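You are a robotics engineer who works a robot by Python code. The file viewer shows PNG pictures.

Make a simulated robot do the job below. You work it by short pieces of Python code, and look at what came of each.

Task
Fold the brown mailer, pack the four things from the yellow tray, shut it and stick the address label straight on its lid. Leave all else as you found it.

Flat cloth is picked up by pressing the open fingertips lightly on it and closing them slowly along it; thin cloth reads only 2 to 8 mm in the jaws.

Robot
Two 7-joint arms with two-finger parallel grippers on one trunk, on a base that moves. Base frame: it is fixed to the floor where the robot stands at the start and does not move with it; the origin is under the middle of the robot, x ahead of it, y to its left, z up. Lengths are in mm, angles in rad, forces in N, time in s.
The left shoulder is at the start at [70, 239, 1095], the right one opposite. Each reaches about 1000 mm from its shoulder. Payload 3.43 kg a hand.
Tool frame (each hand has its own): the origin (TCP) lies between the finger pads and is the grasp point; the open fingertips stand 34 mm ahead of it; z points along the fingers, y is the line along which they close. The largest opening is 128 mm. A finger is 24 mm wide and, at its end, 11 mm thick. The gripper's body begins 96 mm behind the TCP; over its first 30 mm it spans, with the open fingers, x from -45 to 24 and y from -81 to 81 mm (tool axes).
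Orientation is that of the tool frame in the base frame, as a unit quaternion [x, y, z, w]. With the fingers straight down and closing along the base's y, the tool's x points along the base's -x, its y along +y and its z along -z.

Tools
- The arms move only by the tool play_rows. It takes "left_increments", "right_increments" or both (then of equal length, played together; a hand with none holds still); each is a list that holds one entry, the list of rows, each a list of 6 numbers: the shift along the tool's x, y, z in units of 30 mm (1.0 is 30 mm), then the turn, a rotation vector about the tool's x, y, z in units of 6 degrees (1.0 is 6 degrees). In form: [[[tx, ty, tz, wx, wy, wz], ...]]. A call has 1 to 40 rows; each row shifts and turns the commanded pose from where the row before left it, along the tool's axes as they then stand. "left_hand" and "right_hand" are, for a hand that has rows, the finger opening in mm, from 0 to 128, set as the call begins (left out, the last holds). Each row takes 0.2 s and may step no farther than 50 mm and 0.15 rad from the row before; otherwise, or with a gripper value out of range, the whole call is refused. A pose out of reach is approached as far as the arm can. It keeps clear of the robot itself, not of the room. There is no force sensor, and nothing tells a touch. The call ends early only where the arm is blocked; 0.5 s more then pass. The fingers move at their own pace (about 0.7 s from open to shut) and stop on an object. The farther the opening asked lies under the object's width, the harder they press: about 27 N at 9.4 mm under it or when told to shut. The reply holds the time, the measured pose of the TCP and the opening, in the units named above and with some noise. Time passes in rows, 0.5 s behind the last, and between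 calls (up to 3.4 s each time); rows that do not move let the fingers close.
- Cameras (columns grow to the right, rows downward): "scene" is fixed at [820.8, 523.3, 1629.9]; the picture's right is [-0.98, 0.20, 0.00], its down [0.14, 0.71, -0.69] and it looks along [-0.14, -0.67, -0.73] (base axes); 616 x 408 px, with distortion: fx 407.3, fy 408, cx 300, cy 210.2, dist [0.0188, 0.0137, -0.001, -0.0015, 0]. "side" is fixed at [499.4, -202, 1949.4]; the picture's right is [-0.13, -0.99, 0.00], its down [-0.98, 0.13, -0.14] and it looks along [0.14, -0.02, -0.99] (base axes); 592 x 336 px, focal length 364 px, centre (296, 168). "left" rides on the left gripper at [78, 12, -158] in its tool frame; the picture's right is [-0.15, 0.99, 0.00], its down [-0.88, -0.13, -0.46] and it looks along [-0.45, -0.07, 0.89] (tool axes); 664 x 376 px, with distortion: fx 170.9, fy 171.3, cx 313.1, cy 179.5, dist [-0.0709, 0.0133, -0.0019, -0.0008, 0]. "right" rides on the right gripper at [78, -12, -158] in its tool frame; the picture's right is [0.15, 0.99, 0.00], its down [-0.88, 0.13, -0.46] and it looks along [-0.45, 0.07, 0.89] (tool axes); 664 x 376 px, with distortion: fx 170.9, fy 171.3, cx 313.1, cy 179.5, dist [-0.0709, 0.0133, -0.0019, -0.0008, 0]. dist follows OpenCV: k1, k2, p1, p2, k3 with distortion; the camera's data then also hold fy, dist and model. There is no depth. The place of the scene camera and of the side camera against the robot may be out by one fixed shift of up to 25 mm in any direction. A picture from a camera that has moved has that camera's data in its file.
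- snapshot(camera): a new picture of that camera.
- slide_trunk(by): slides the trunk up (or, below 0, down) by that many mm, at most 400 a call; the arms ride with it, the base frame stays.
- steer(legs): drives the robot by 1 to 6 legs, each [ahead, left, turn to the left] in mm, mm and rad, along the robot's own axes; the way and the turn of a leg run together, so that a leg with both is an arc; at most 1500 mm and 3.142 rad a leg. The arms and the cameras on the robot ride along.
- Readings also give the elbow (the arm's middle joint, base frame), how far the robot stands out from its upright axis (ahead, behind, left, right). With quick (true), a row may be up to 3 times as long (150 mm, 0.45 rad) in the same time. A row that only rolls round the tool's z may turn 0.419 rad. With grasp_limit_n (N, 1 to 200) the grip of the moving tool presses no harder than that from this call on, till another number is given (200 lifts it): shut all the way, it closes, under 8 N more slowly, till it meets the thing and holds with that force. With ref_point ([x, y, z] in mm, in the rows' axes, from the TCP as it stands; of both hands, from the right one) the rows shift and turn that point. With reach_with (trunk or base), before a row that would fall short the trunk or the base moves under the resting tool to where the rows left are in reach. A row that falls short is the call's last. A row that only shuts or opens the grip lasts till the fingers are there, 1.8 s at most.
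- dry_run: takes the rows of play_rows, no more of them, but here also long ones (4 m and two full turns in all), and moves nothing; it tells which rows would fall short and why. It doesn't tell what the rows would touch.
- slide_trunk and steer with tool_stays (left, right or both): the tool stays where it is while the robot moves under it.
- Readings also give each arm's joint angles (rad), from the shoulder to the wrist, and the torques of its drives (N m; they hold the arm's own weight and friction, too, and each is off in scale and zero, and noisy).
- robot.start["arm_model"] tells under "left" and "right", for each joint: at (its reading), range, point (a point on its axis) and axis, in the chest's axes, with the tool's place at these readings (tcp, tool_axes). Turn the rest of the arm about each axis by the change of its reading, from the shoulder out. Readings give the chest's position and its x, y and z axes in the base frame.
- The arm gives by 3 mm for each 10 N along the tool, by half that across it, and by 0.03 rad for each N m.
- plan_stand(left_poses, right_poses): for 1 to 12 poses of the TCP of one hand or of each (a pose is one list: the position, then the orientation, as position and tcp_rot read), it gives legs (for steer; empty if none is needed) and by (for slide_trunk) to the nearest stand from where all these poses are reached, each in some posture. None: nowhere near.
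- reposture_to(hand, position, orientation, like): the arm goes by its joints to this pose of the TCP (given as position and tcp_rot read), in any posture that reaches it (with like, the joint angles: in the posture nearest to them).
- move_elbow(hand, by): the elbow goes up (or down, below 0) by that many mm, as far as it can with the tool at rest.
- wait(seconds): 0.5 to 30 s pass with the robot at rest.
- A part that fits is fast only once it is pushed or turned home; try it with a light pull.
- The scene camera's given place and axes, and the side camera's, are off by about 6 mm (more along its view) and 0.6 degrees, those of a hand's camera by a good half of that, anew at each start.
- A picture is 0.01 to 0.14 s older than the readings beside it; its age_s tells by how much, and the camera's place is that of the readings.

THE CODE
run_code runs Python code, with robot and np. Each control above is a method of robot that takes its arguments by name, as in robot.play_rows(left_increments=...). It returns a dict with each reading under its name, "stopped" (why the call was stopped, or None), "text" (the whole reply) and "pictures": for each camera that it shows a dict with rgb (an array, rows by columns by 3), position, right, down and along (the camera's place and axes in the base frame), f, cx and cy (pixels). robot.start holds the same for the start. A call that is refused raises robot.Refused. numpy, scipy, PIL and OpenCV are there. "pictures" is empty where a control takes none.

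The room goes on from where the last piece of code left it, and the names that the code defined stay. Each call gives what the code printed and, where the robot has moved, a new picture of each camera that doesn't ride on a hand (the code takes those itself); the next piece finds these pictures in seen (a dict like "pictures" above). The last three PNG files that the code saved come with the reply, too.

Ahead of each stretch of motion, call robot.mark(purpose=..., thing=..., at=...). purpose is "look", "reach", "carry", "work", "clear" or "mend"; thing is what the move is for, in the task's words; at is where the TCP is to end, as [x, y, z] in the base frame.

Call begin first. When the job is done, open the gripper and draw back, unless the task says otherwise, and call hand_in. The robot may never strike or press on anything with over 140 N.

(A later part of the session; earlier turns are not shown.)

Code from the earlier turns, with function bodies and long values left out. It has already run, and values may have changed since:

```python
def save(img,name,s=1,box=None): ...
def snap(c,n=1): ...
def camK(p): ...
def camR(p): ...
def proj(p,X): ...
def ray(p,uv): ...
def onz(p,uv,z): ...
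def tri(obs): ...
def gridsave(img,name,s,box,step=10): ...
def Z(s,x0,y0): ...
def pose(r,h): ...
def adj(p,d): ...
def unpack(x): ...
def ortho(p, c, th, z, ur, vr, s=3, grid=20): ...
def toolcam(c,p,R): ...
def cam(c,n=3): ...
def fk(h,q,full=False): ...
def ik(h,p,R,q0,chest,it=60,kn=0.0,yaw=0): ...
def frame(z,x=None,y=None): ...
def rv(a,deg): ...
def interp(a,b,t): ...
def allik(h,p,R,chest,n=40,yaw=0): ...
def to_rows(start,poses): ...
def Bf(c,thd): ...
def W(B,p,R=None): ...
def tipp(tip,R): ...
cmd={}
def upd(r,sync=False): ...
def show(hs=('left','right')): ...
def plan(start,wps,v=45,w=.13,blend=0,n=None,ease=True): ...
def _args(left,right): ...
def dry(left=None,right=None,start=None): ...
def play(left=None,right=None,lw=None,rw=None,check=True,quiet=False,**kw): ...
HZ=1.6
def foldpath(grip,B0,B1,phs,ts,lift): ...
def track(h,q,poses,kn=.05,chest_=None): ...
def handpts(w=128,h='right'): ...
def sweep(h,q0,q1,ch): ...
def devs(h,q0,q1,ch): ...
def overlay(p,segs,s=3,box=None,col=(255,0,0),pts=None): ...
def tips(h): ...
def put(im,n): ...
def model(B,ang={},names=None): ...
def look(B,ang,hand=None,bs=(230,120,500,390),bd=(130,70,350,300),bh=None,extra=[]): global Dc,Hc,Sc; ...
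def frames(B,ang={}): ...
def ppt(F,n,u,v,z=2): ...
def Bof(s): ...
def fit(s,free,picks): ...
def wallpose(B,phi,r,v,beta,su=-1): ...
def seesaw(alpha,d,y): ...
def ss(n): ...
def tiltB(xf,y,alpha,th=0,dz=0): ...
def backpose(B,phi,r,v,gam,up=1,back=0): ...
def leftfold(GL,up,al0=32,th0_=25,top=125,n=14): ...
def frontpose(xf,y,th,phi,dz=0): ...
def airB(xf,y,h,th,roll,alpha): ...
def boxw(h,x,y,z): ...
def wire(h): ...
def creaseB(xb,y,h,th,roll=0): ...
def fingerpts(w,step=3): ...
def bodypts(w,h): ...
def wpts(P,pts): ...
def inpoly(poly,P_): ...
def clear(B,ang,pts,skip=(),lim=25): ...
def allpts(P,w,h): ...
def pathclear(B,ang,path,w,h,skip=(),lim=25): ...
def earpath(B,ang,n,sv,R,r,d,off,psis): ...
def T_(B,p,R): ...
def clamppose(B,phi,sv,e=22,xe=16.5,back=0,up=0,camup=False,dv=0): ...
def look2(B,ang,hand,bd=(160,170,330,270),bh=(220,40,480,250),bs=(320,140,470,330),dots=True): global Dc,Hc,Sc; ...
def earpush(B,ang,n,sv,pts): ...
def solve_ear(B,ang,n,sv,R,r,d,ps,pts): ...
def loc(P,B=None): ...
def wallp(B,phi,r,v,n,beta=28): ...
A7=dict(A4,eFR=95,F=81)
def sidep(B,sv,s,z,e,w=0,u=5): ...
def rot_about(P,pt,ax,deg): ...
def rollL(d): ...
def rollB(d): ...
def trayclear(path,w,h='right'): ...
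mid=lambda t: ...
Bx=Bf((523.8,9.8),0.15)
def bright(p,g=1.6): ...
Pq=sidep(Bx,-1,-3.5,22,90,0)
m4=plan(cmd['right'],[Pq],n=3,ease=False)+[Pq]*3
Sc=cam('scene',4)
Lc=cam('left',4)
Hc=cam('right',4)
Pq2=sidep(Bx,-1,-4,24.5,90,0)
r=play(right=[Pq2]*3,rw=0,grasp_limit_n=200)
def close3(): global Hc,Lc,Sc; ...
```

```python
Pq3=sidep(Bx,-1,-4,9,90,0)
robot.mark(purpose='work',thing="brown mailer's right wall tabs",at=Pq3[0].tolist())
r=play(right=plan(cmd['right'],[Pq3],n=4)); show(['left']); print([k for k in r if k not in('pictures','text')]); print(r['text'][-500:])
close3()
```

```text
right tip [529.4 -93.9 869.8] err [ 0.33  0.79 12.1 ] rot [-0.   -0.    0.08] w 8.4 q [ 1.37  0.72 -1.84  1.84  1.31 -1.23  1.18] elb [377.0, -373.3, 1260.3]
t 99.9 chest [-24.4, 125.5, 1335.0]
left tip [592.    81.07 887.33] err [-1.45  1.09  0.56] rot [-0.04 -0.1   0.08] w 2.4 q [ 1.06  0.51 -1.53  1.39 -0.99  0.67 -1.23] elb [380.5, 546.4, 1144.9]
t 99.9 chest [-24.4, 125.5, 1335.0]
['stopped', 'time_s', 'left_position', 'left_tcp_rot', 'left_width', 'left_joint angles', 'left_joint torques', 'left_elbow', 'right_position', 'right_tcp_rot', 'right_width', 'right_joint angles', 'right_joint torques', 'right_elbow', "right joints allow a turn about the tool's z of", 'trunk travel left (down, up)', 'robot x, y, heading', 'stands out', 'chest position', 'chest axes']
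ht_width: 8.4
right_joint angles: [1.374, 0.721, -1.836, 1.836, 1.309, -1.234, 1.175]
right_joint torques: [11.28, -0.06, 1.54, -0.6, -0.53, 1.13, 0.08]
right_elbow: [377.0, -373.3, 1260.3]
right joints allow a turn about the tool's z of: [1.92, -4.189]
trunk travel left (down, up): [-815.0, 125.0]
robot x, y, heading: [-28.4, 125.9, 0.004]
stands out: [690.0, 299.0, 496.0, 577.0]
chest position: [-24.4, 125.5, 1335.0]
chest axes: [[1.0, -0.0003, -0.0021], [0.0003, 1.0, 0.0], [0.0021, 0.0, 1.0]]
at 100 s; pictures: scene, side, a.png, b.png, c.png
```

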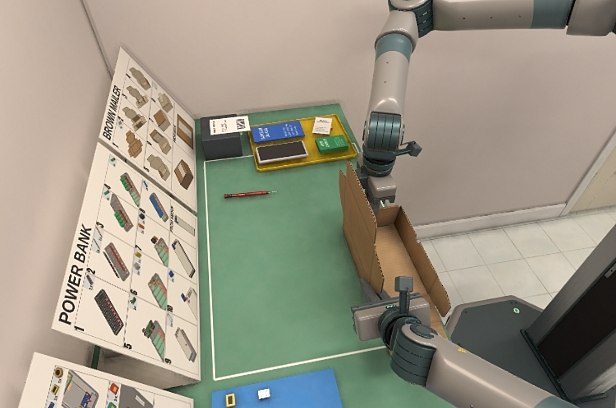

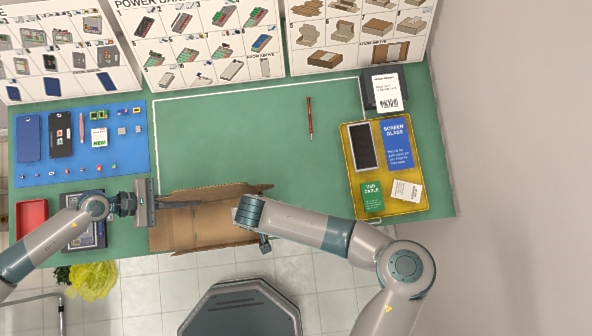

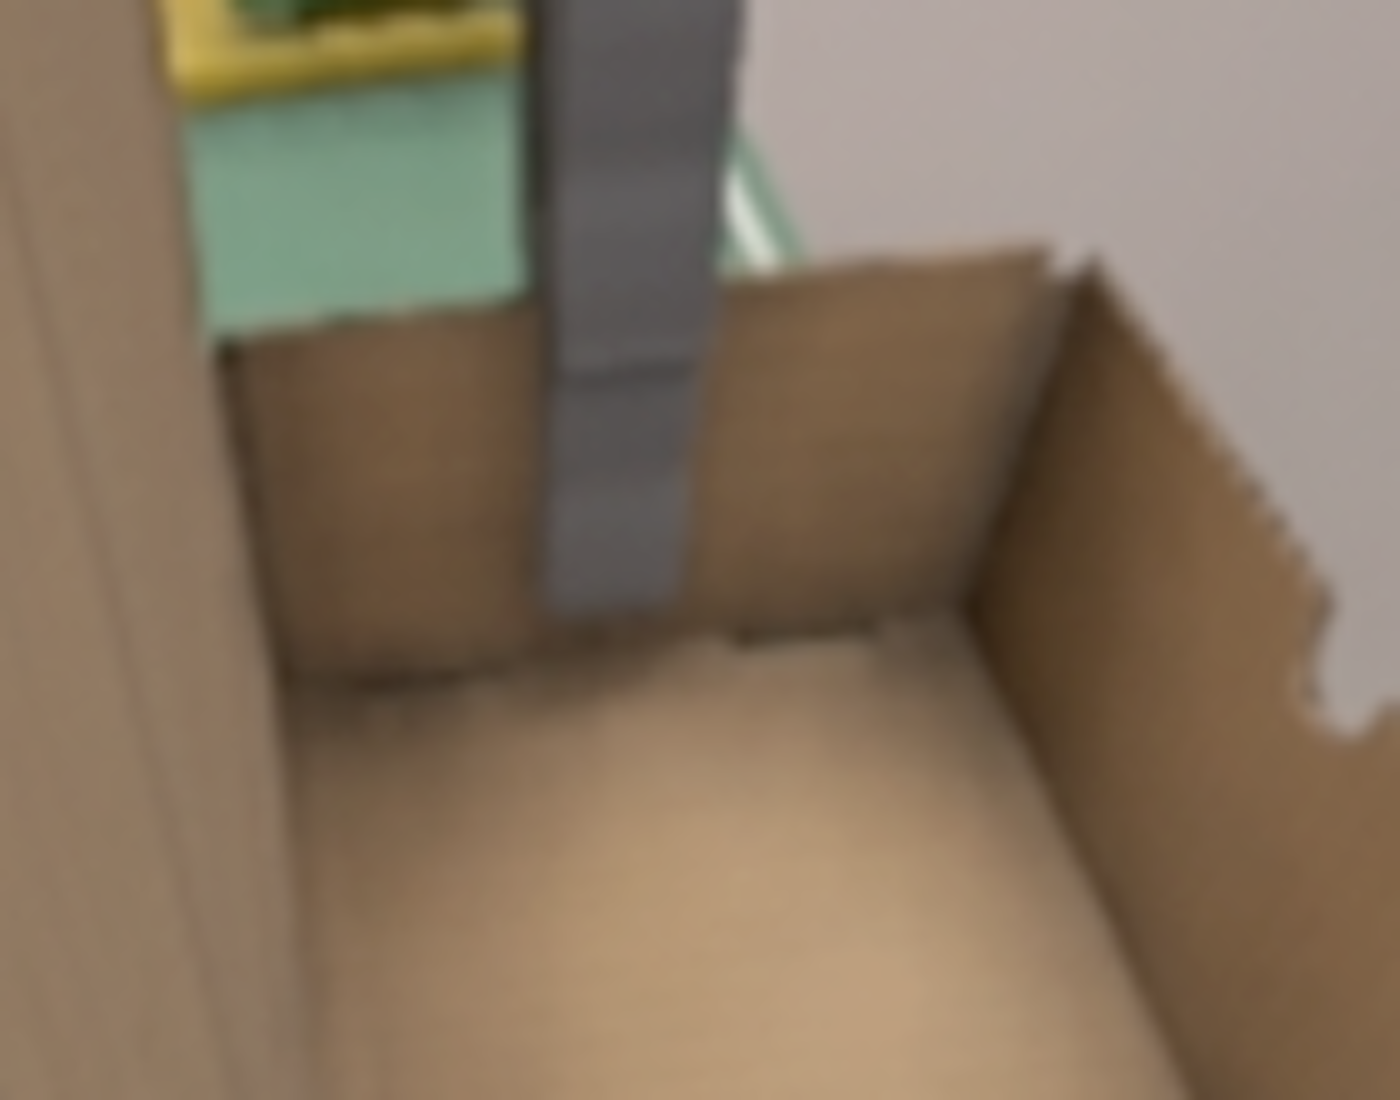

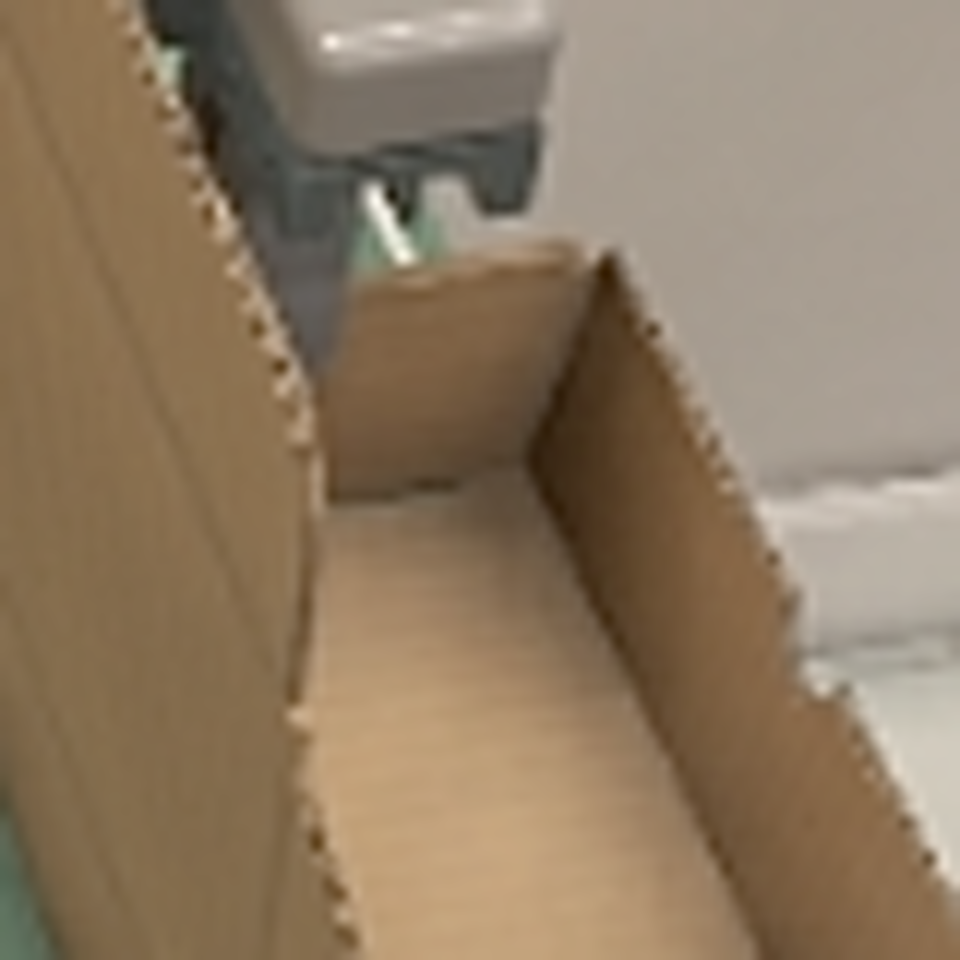

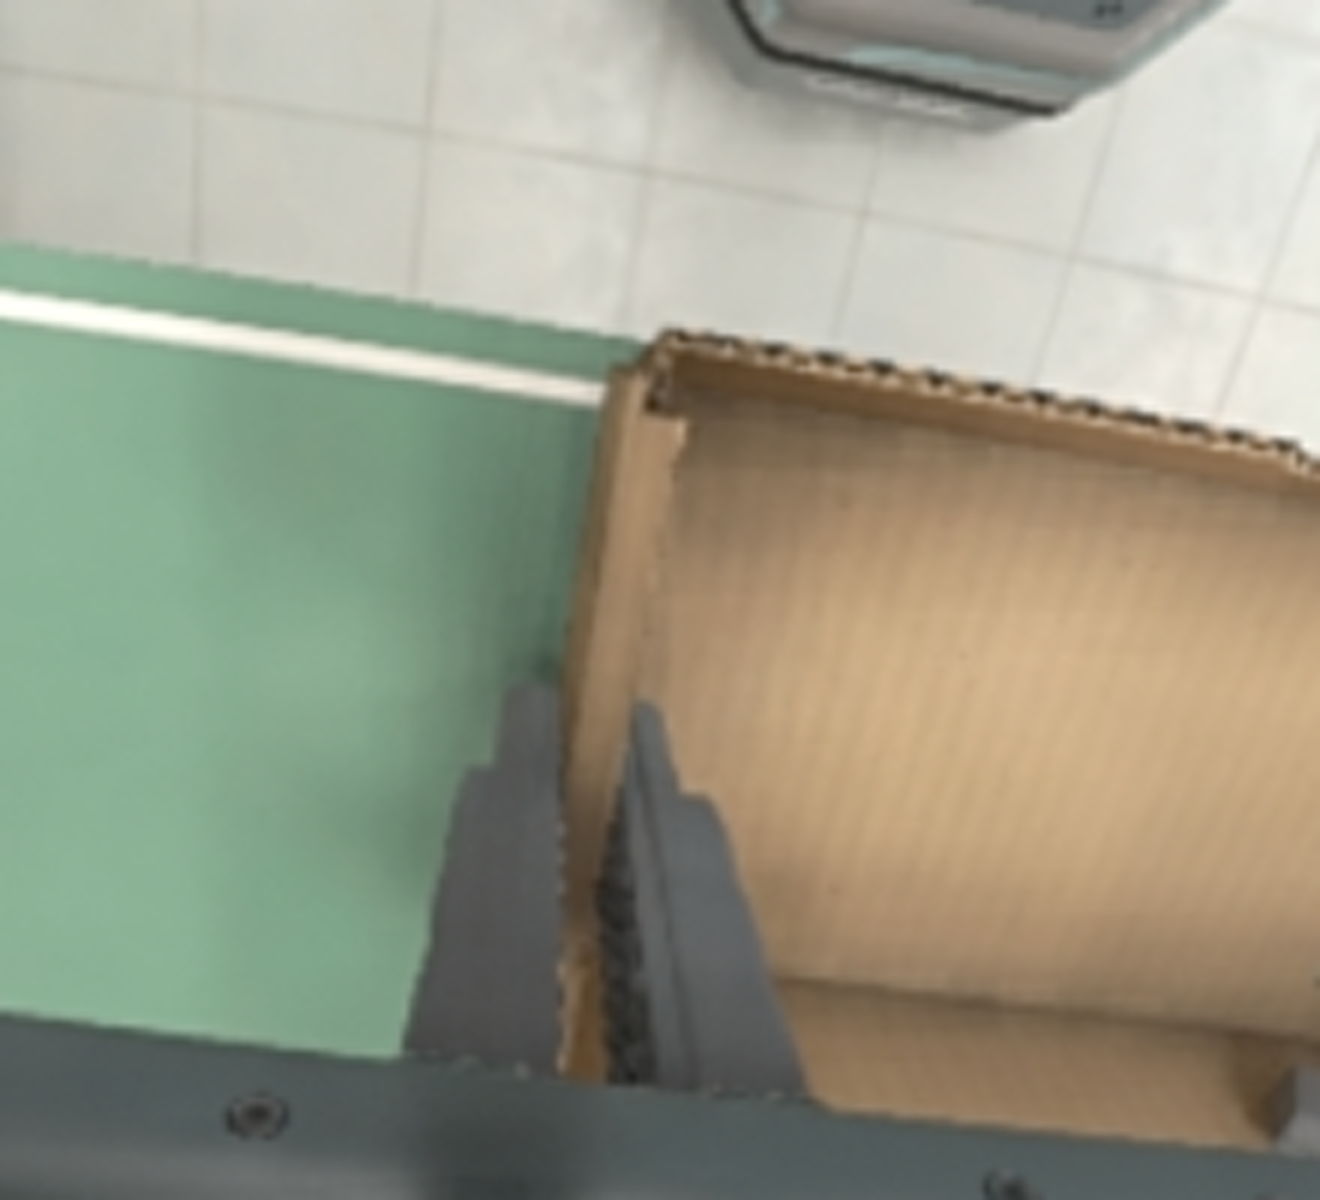

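```python
print(r['text'][-1500:-500])
A8=dict(A7,oR=90,iR=180,eFR=90,eBR=90,F=84.5)
Lc=cam('left',10); Hc=cam('right',10)
F=frames(Bx,A8)
pts=[W(Bx,p) for p in[(-65,-104,3),(-64,-100,66),(-64,-110,66),(64,-100,66),(-22,-100,3),(-49,-100,3),(22,-100,3),(49,-100,3),(-61,-100,3),(61,-100,3)]]+[ppt(F,'F',-129.5,-104,3)]
put(overlay(bright(Lc,1.3),[],14,(295,45,405,110),pts=pts),'a')
put(overlay(bright(Hc,1.3),[],16,(305,85,365,165),pts=pts+[W(Bx,(-67,-110,64.5))]),'b')
Sc=cam('scene',10); put(overlay(bright(Sc,1.3),[],22,(368,198,412,236),pts=pts),'c')
```

```text
time_s: 99.9
left_position: [592.9, 109.6, 905.8]
left_tcp_rot: [0.63, -0.612, 0.322, 0.353]
left_width: 2.4
left_joint angles: [1.056, 0.513, -1.534, 1.391, -0.99, 0.668, -1.229]
left_joint torques: [24.31, -0.45, 8.19, 5.44, 0.75, -0.03, -0.27]
left_elbow: [380.5, 546.4, 1144.9]
right_position: [529.4, -93.9, 903.8]
right_tcp_rot: [-0.002, 1.0, 0.0, 0.0]
rig
at 100 s; pictures: a.png, b.png, c.png
```

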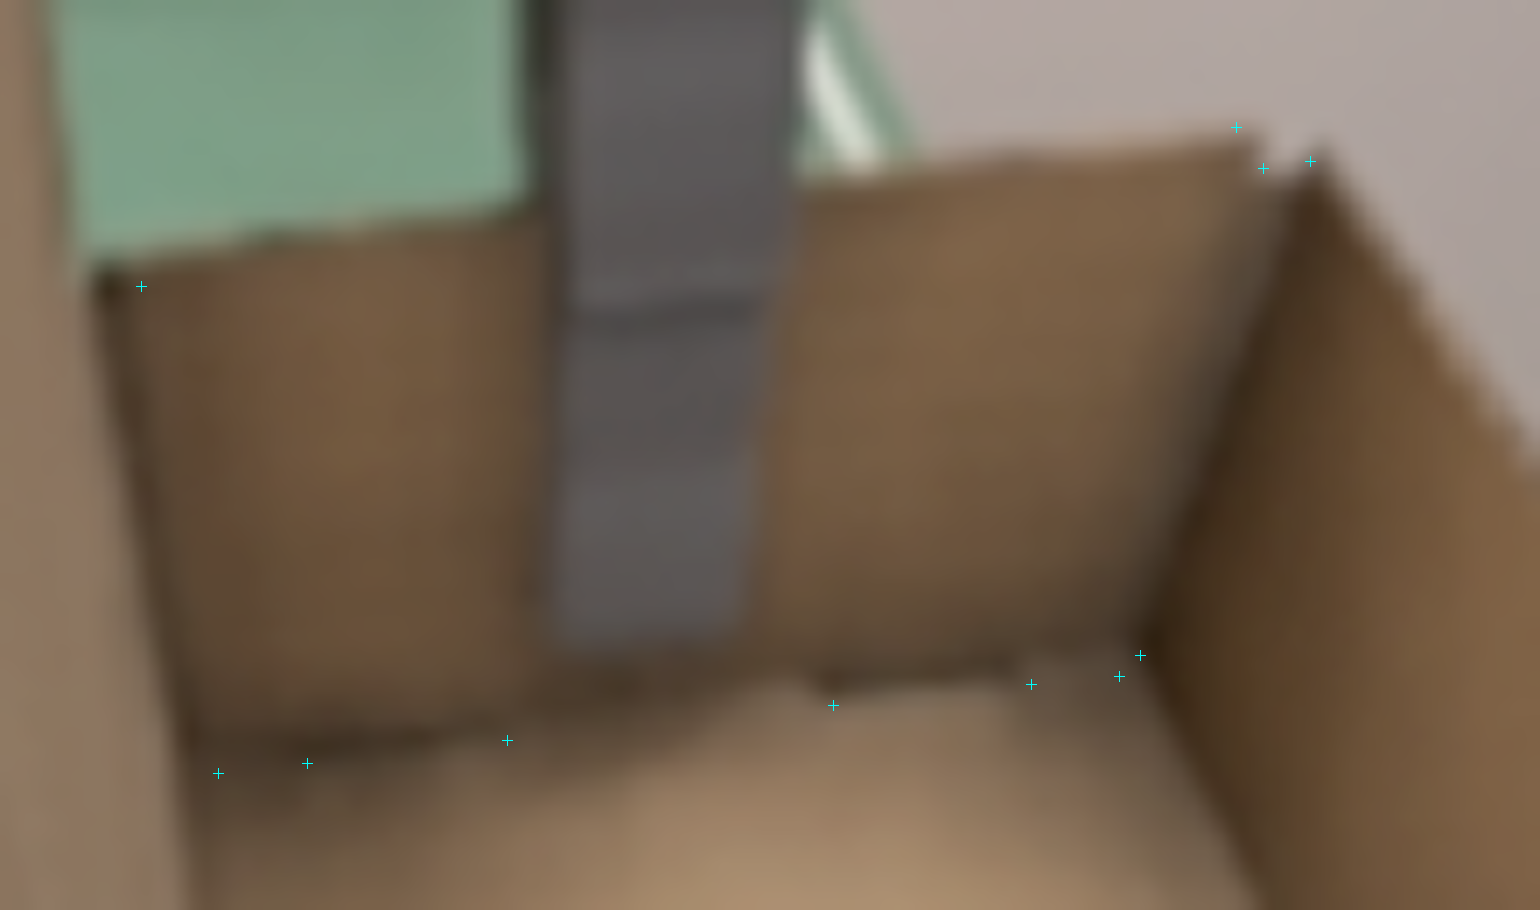

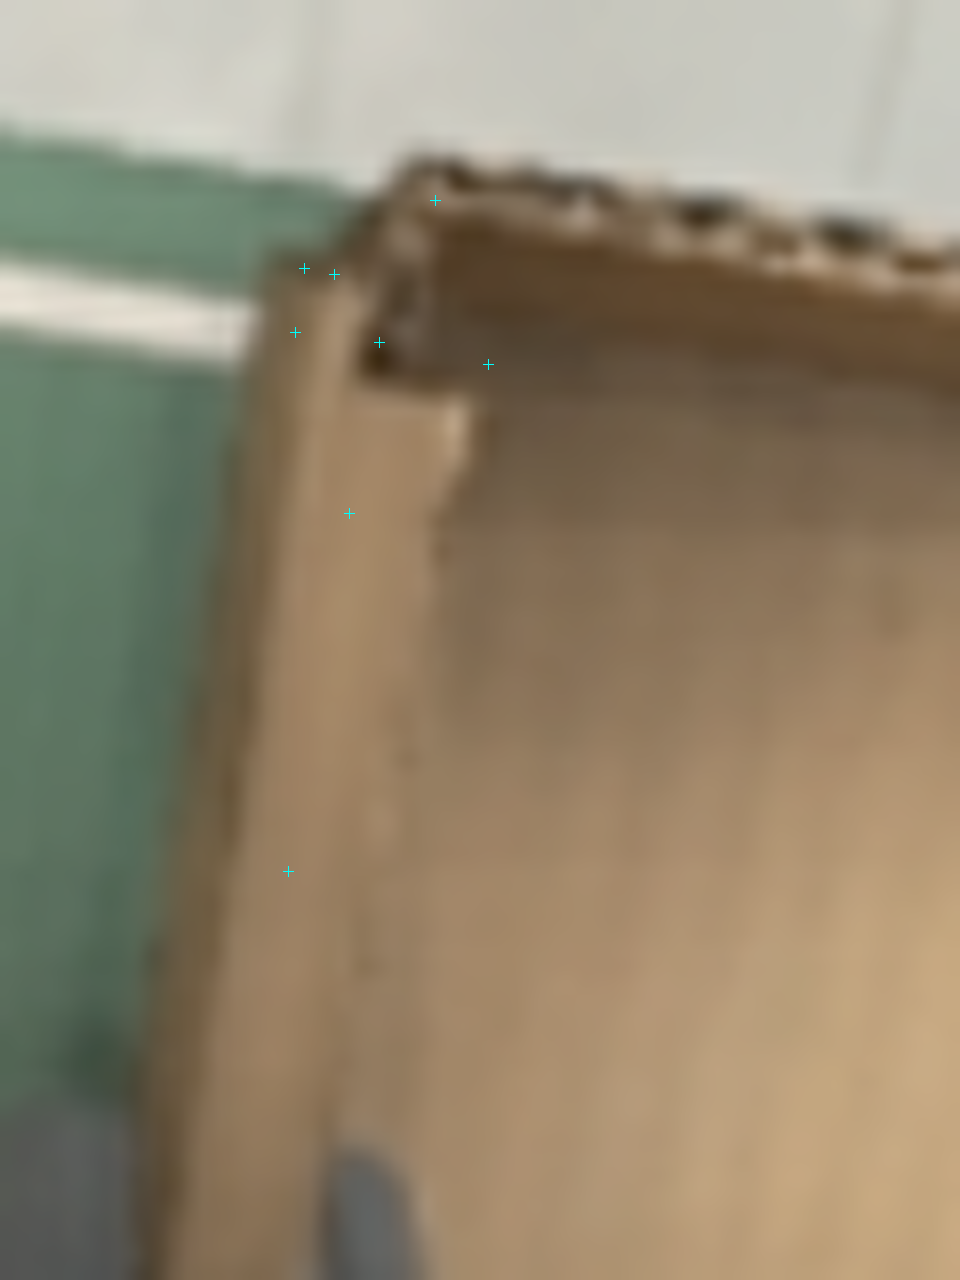

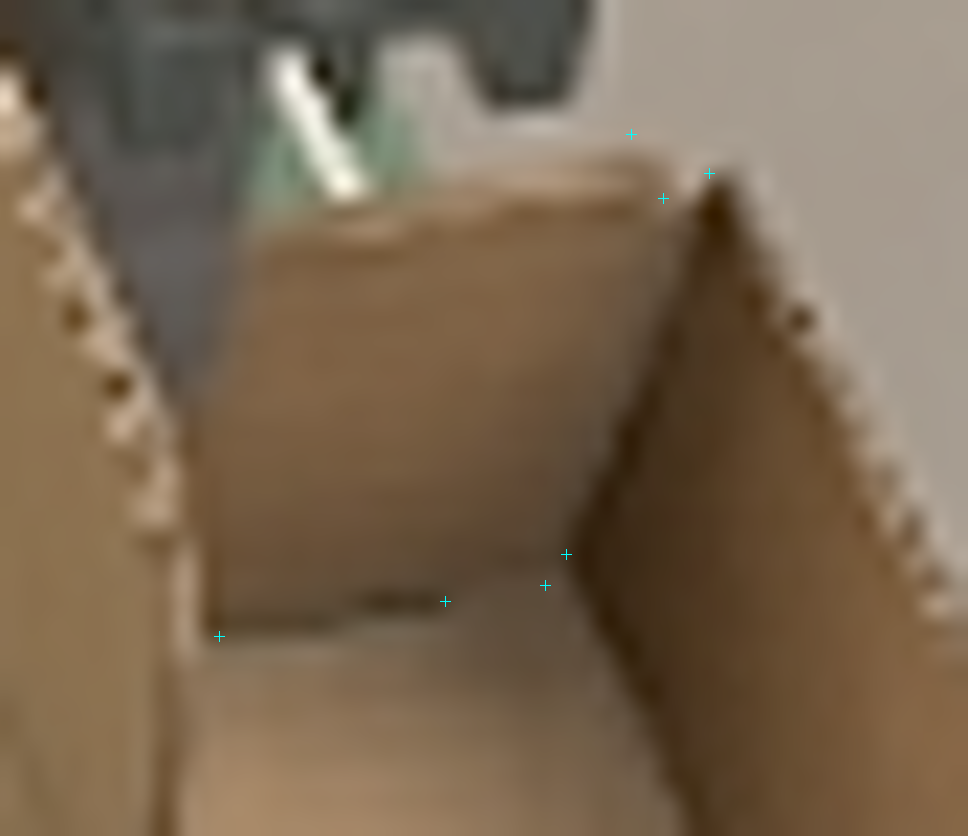

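```python
Pq4=sidep(Bx,-1,-2.5,9,90,0)
robot.mark(purpose='work',thing="brown mailer's right wall tabs",at=Pq4[0].tolist())
r=play(right=[Pq4]*2,rw=0,grasp_limit_n=10); show(['left'])
def close4():
    global Sc,Lc,Hc
    Lc=cam('left',10); Hc=cam('right',10); Sc=cam('scene',10)
    put(overlay(bright(Lc,1.3),[],14,(295,45,405,110),pts=pts),'a')
    put(overlay(bright(Hc,1.3),[],16,(305,85,365,165),pts=pts+[W(Bx,(-67,-110,64.5))]),'b')
    put(overlay(bright(Sc,1.3),[],22,(368,198,412,236),pts=pts),'c')
close4()
```

```text
right tip [531.07 -94.9  862.9 ] err [1.92 1.29 5.2 ] rot [ 0.   -0.11 -0.04] w 9.2 q [ 1.36  0.72 -1.84  1.83  1.3  -1.23  1.18] elb [378.9, -376.0, 1255.6]
t 100.7 chest [-22.3, 125.0, 1335.6]
left tip [592.15  81.11 887.08] err [-1.15  1.09  0.36] rot [ 0.06  0.08 -0.11] w 2.4 q [ 1.06  0.51 -1.53  1.39 -0.99  0.67 -1.23] elb [386.3, 549.0, 1146.6]
t 100.7 chest [-22.3, 125.0, 1335.6]
at 101 s; pictures: scene, side, a.png, b.png, c.png
```

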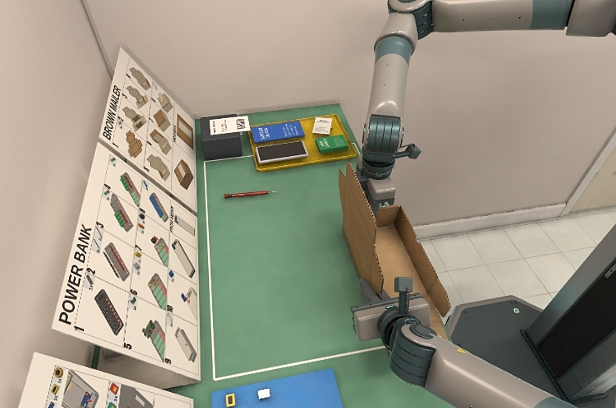

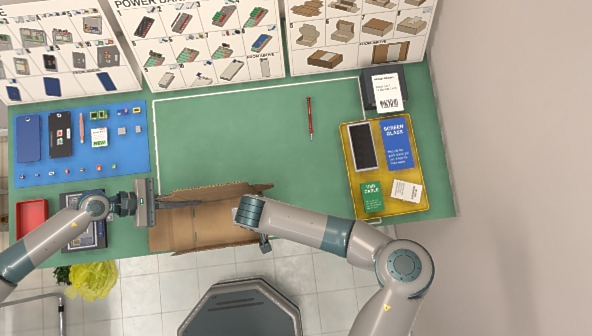

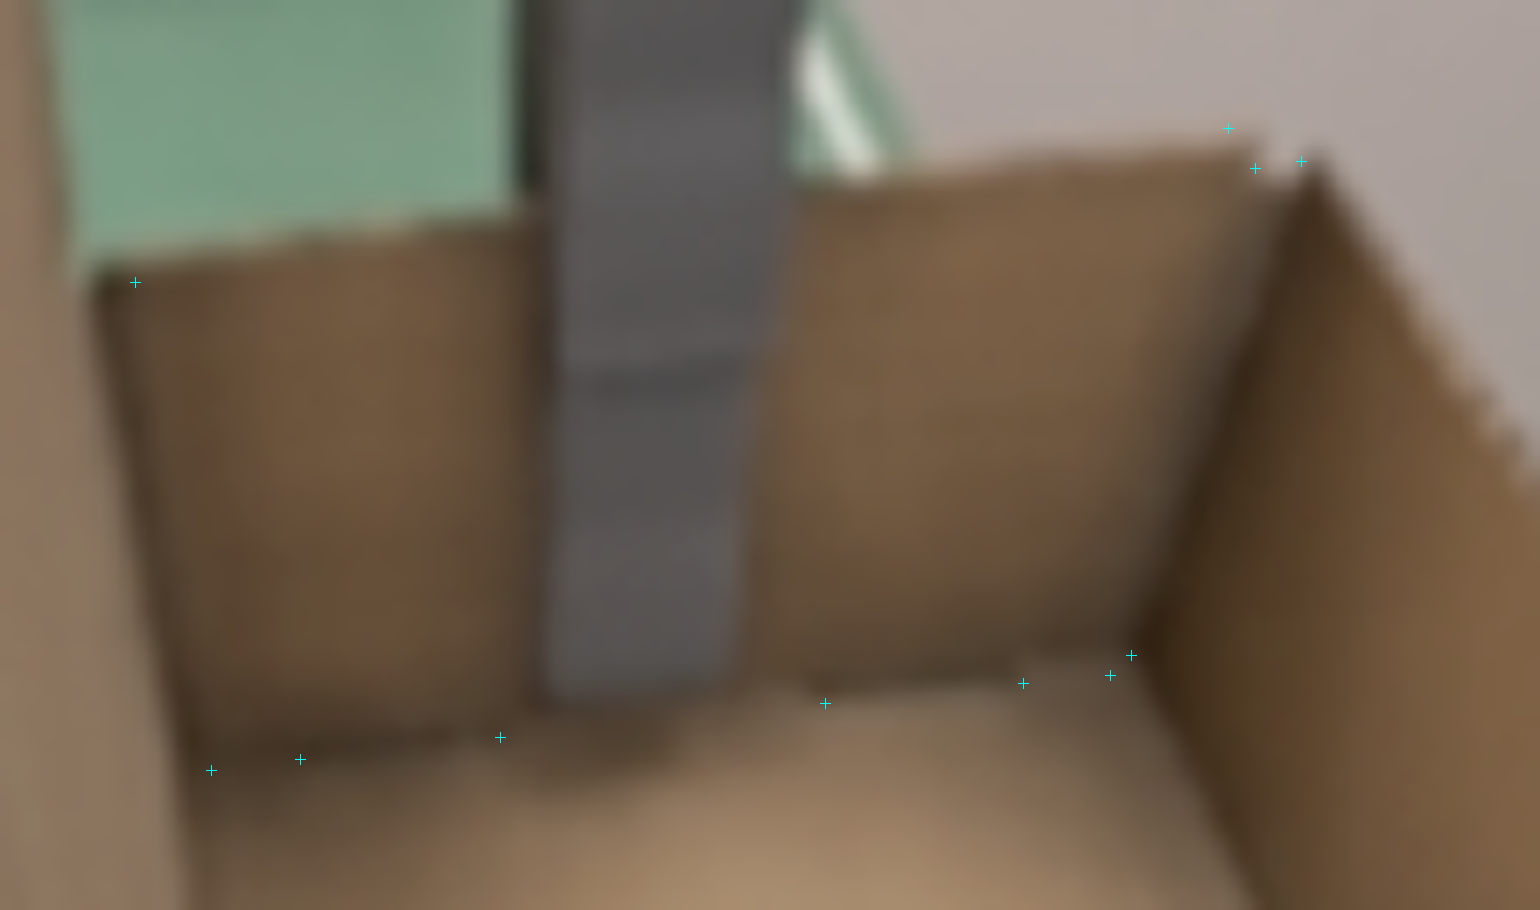

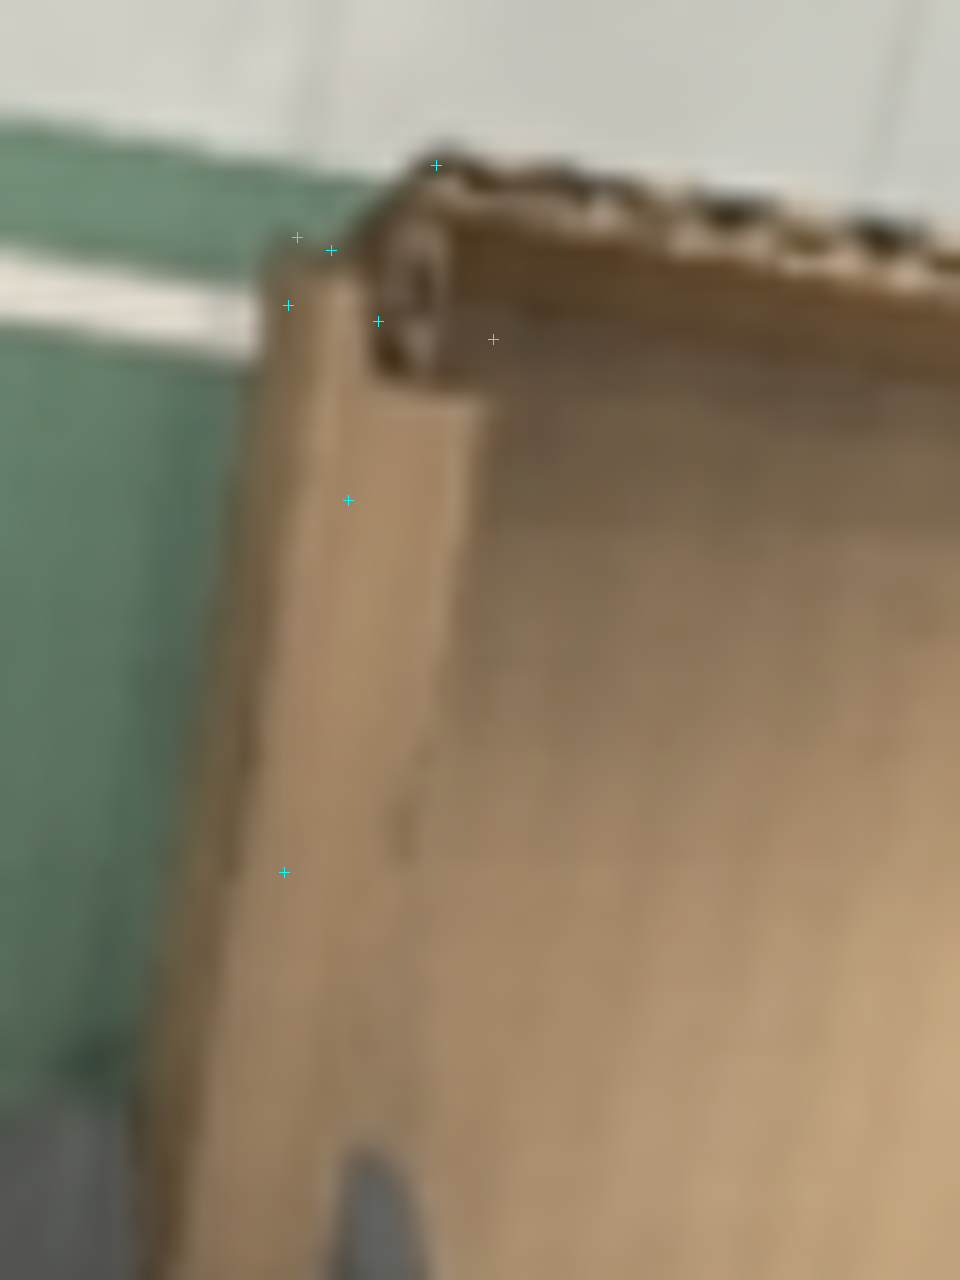

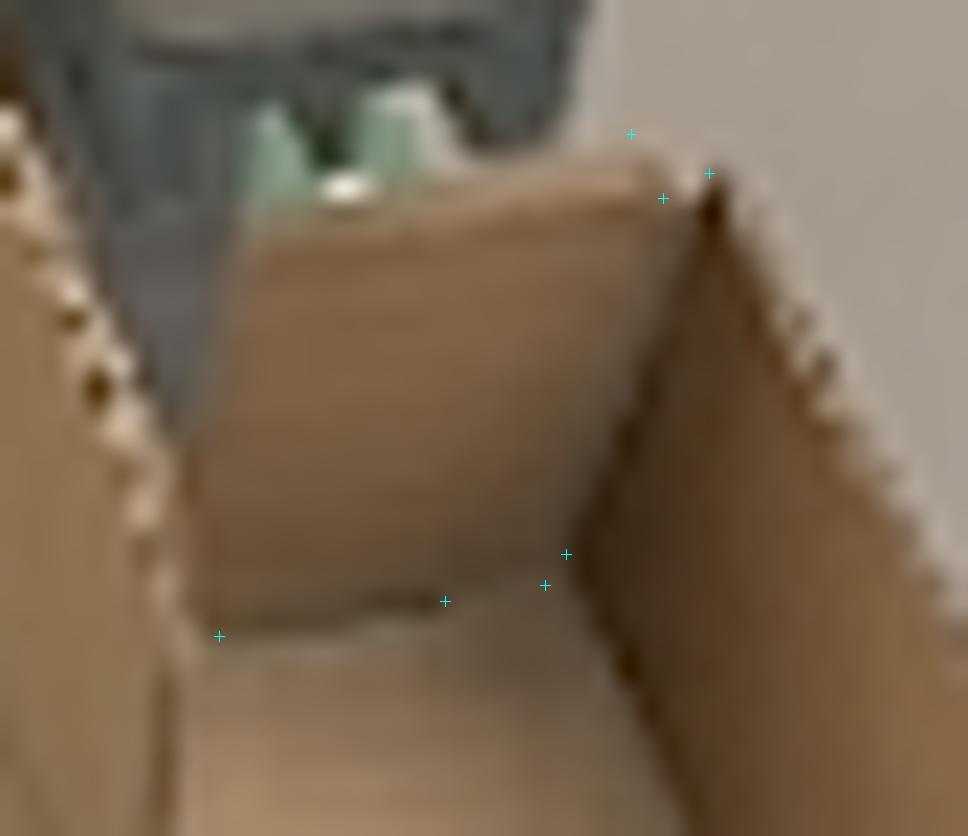

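```python
Pq5=sidep(Bx,-1,-4,14,90,0)
robot.mark(purpose='work',thing="brown mailer's right wall tabs",at=Pq5[0].tolist())
r=play(right=[Pq5]*2,rw=18); show(['left'])
close4()
```

```text
right tip [528.37 -93.53 864.2 ] err [-0.77  1.09  1.5 ] rot [ 0.11 -0.11 -0.04] w 18.5 q [ 1.36  0.72 -1.84  1.84  1.29 -1.23  1.18] elb [377.2, -374.2, 1254.9]
t 101.8 chest [-20.7, 126.1, 1334.6]
left tip [593.07  80.07 887.43] err [-0.35  0.09  0.66] rot [-0.04  0.12  0.15] w 2.4 q [ 1.06  0.52 -1.53  1.4  -0.99  0.67 -1.23] elb [386.3, 549.0, 1146.6]
t 101.8 chest [-20.7, 126.1, 1334.6]
at 102 s; pictures: scene, side, a.png, b.png, c.png
```

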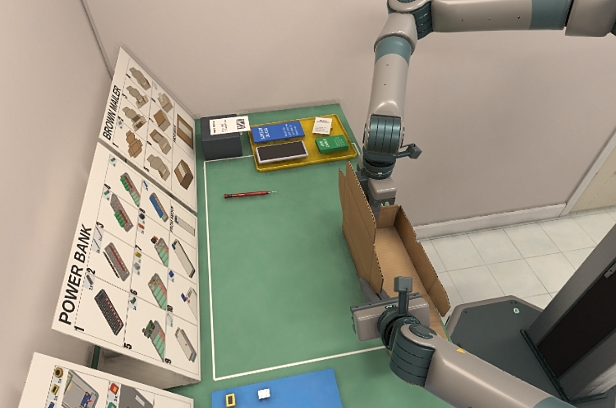

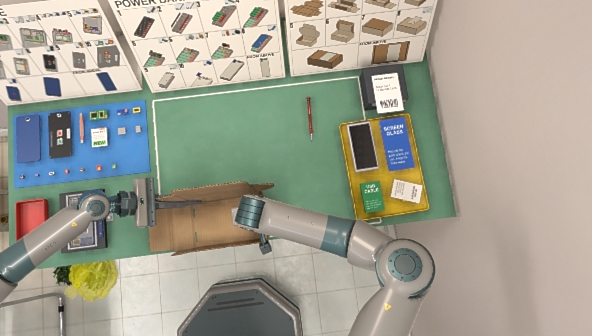

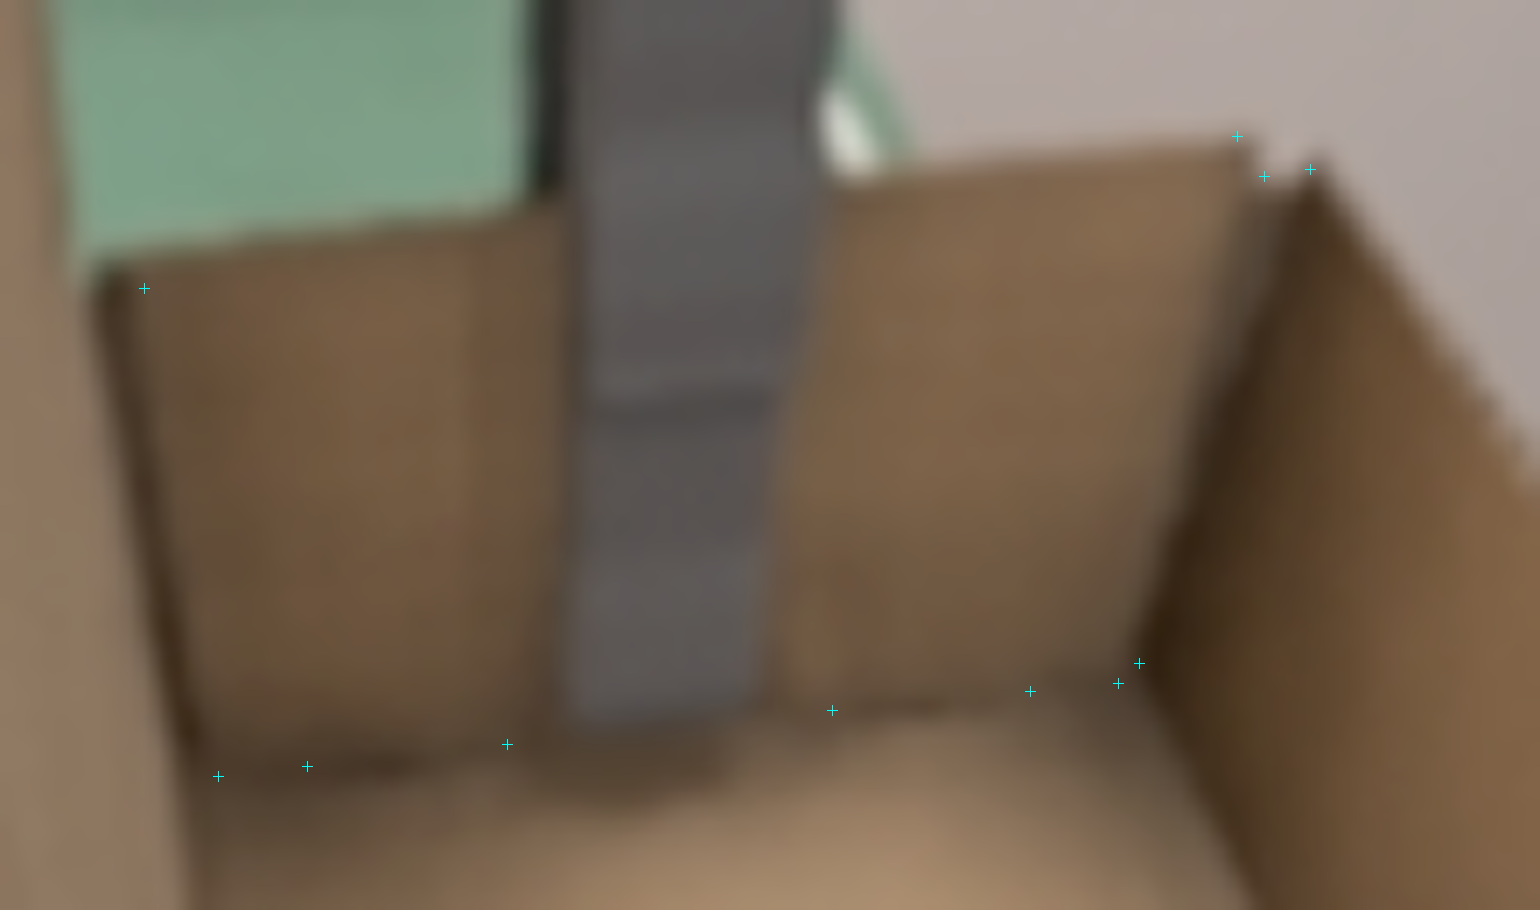

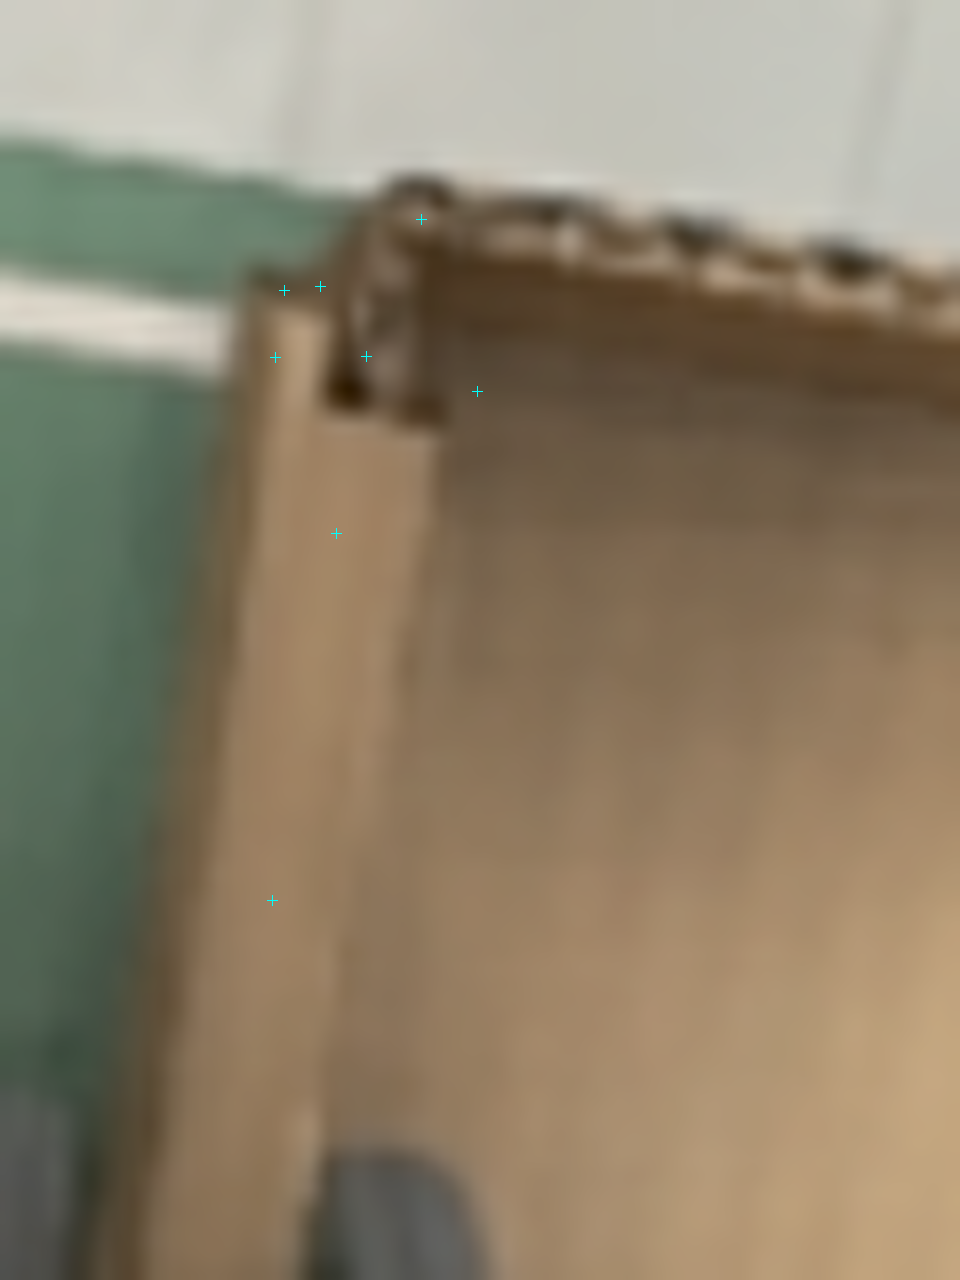

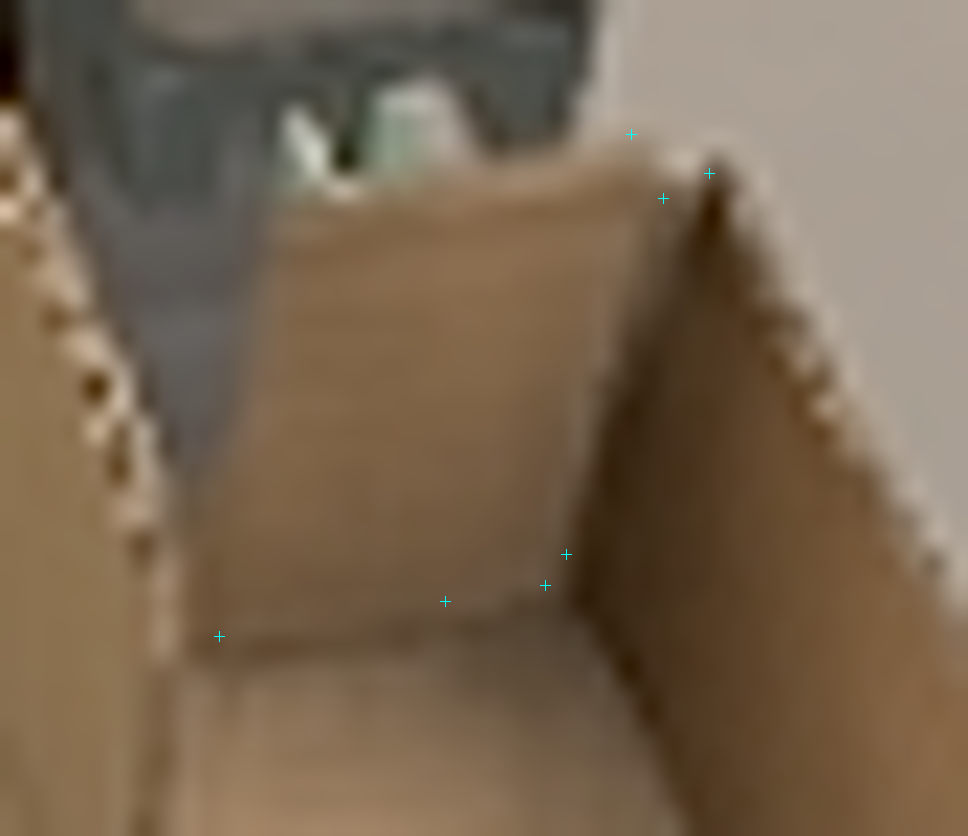

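```python
hb=W(Bx,(66.5,0,HZ))
Lup=rot_about(cmd['left'],hb,Bx[1][:,1],-3.5)
robot.mark(purpose='work',thing="brown mailer's back wall",at=Lup[0].tolist())
play(left=plan(cmd['left'],[Lup],n=2))
Pq6=sidep(Bx,-1,-4,16.5,90,0)
robot.mark(purpose='mend',thing="brown mailer's right inner wall",at=Pq6[0].tolist())
play(right=[Pq6]*2,rw=0,grasp_limit_n=200); show(['left'])
A8=dict(A8,B=90.5,F=85.5)
look(Bx,A8,'left',bh=(200,20,500,260))
```

```text
left tip [591.28  80.64 886.6 ] err [ 0.21  0.59 -0.2 ] rot [ 0.16  0.21 -0.03] w 2.4 q [ 1.05  0.53 -1.54  1.44 -1.03  0.62 -1.23] elb [381.7, 552.3, 1142.5]
t 102.9 chest [-20.9, 126.1, 1334.6]
right tip [527.1 -94.7 863.5] err [-1.97  0.19 -1.7 ] rot [-0.34 -0.    0.08] w 8.6 q [ 1.37  0.72 -1.84  1.84  1.3  -1.24  1.19] elb [375.4, -376.2, 1257.5]
t 103.7 chest [-20.7, 126.2, 1334.6]
left tip [591.89  82.77 888.27] err [0.71 2.89 1.2 ] rot [-0.38  0.11  0.12] w 2.4 q [ 1.05  0.53 -1.54  1.44 -1.03  0.61 -1.24] elb [376.2, 556.1, 1145.3]
t 103.7 chest [-20.7, 126.2, 1334.6]
at 104 s; pictures: scene, side, a.png, b.png, c.png
```

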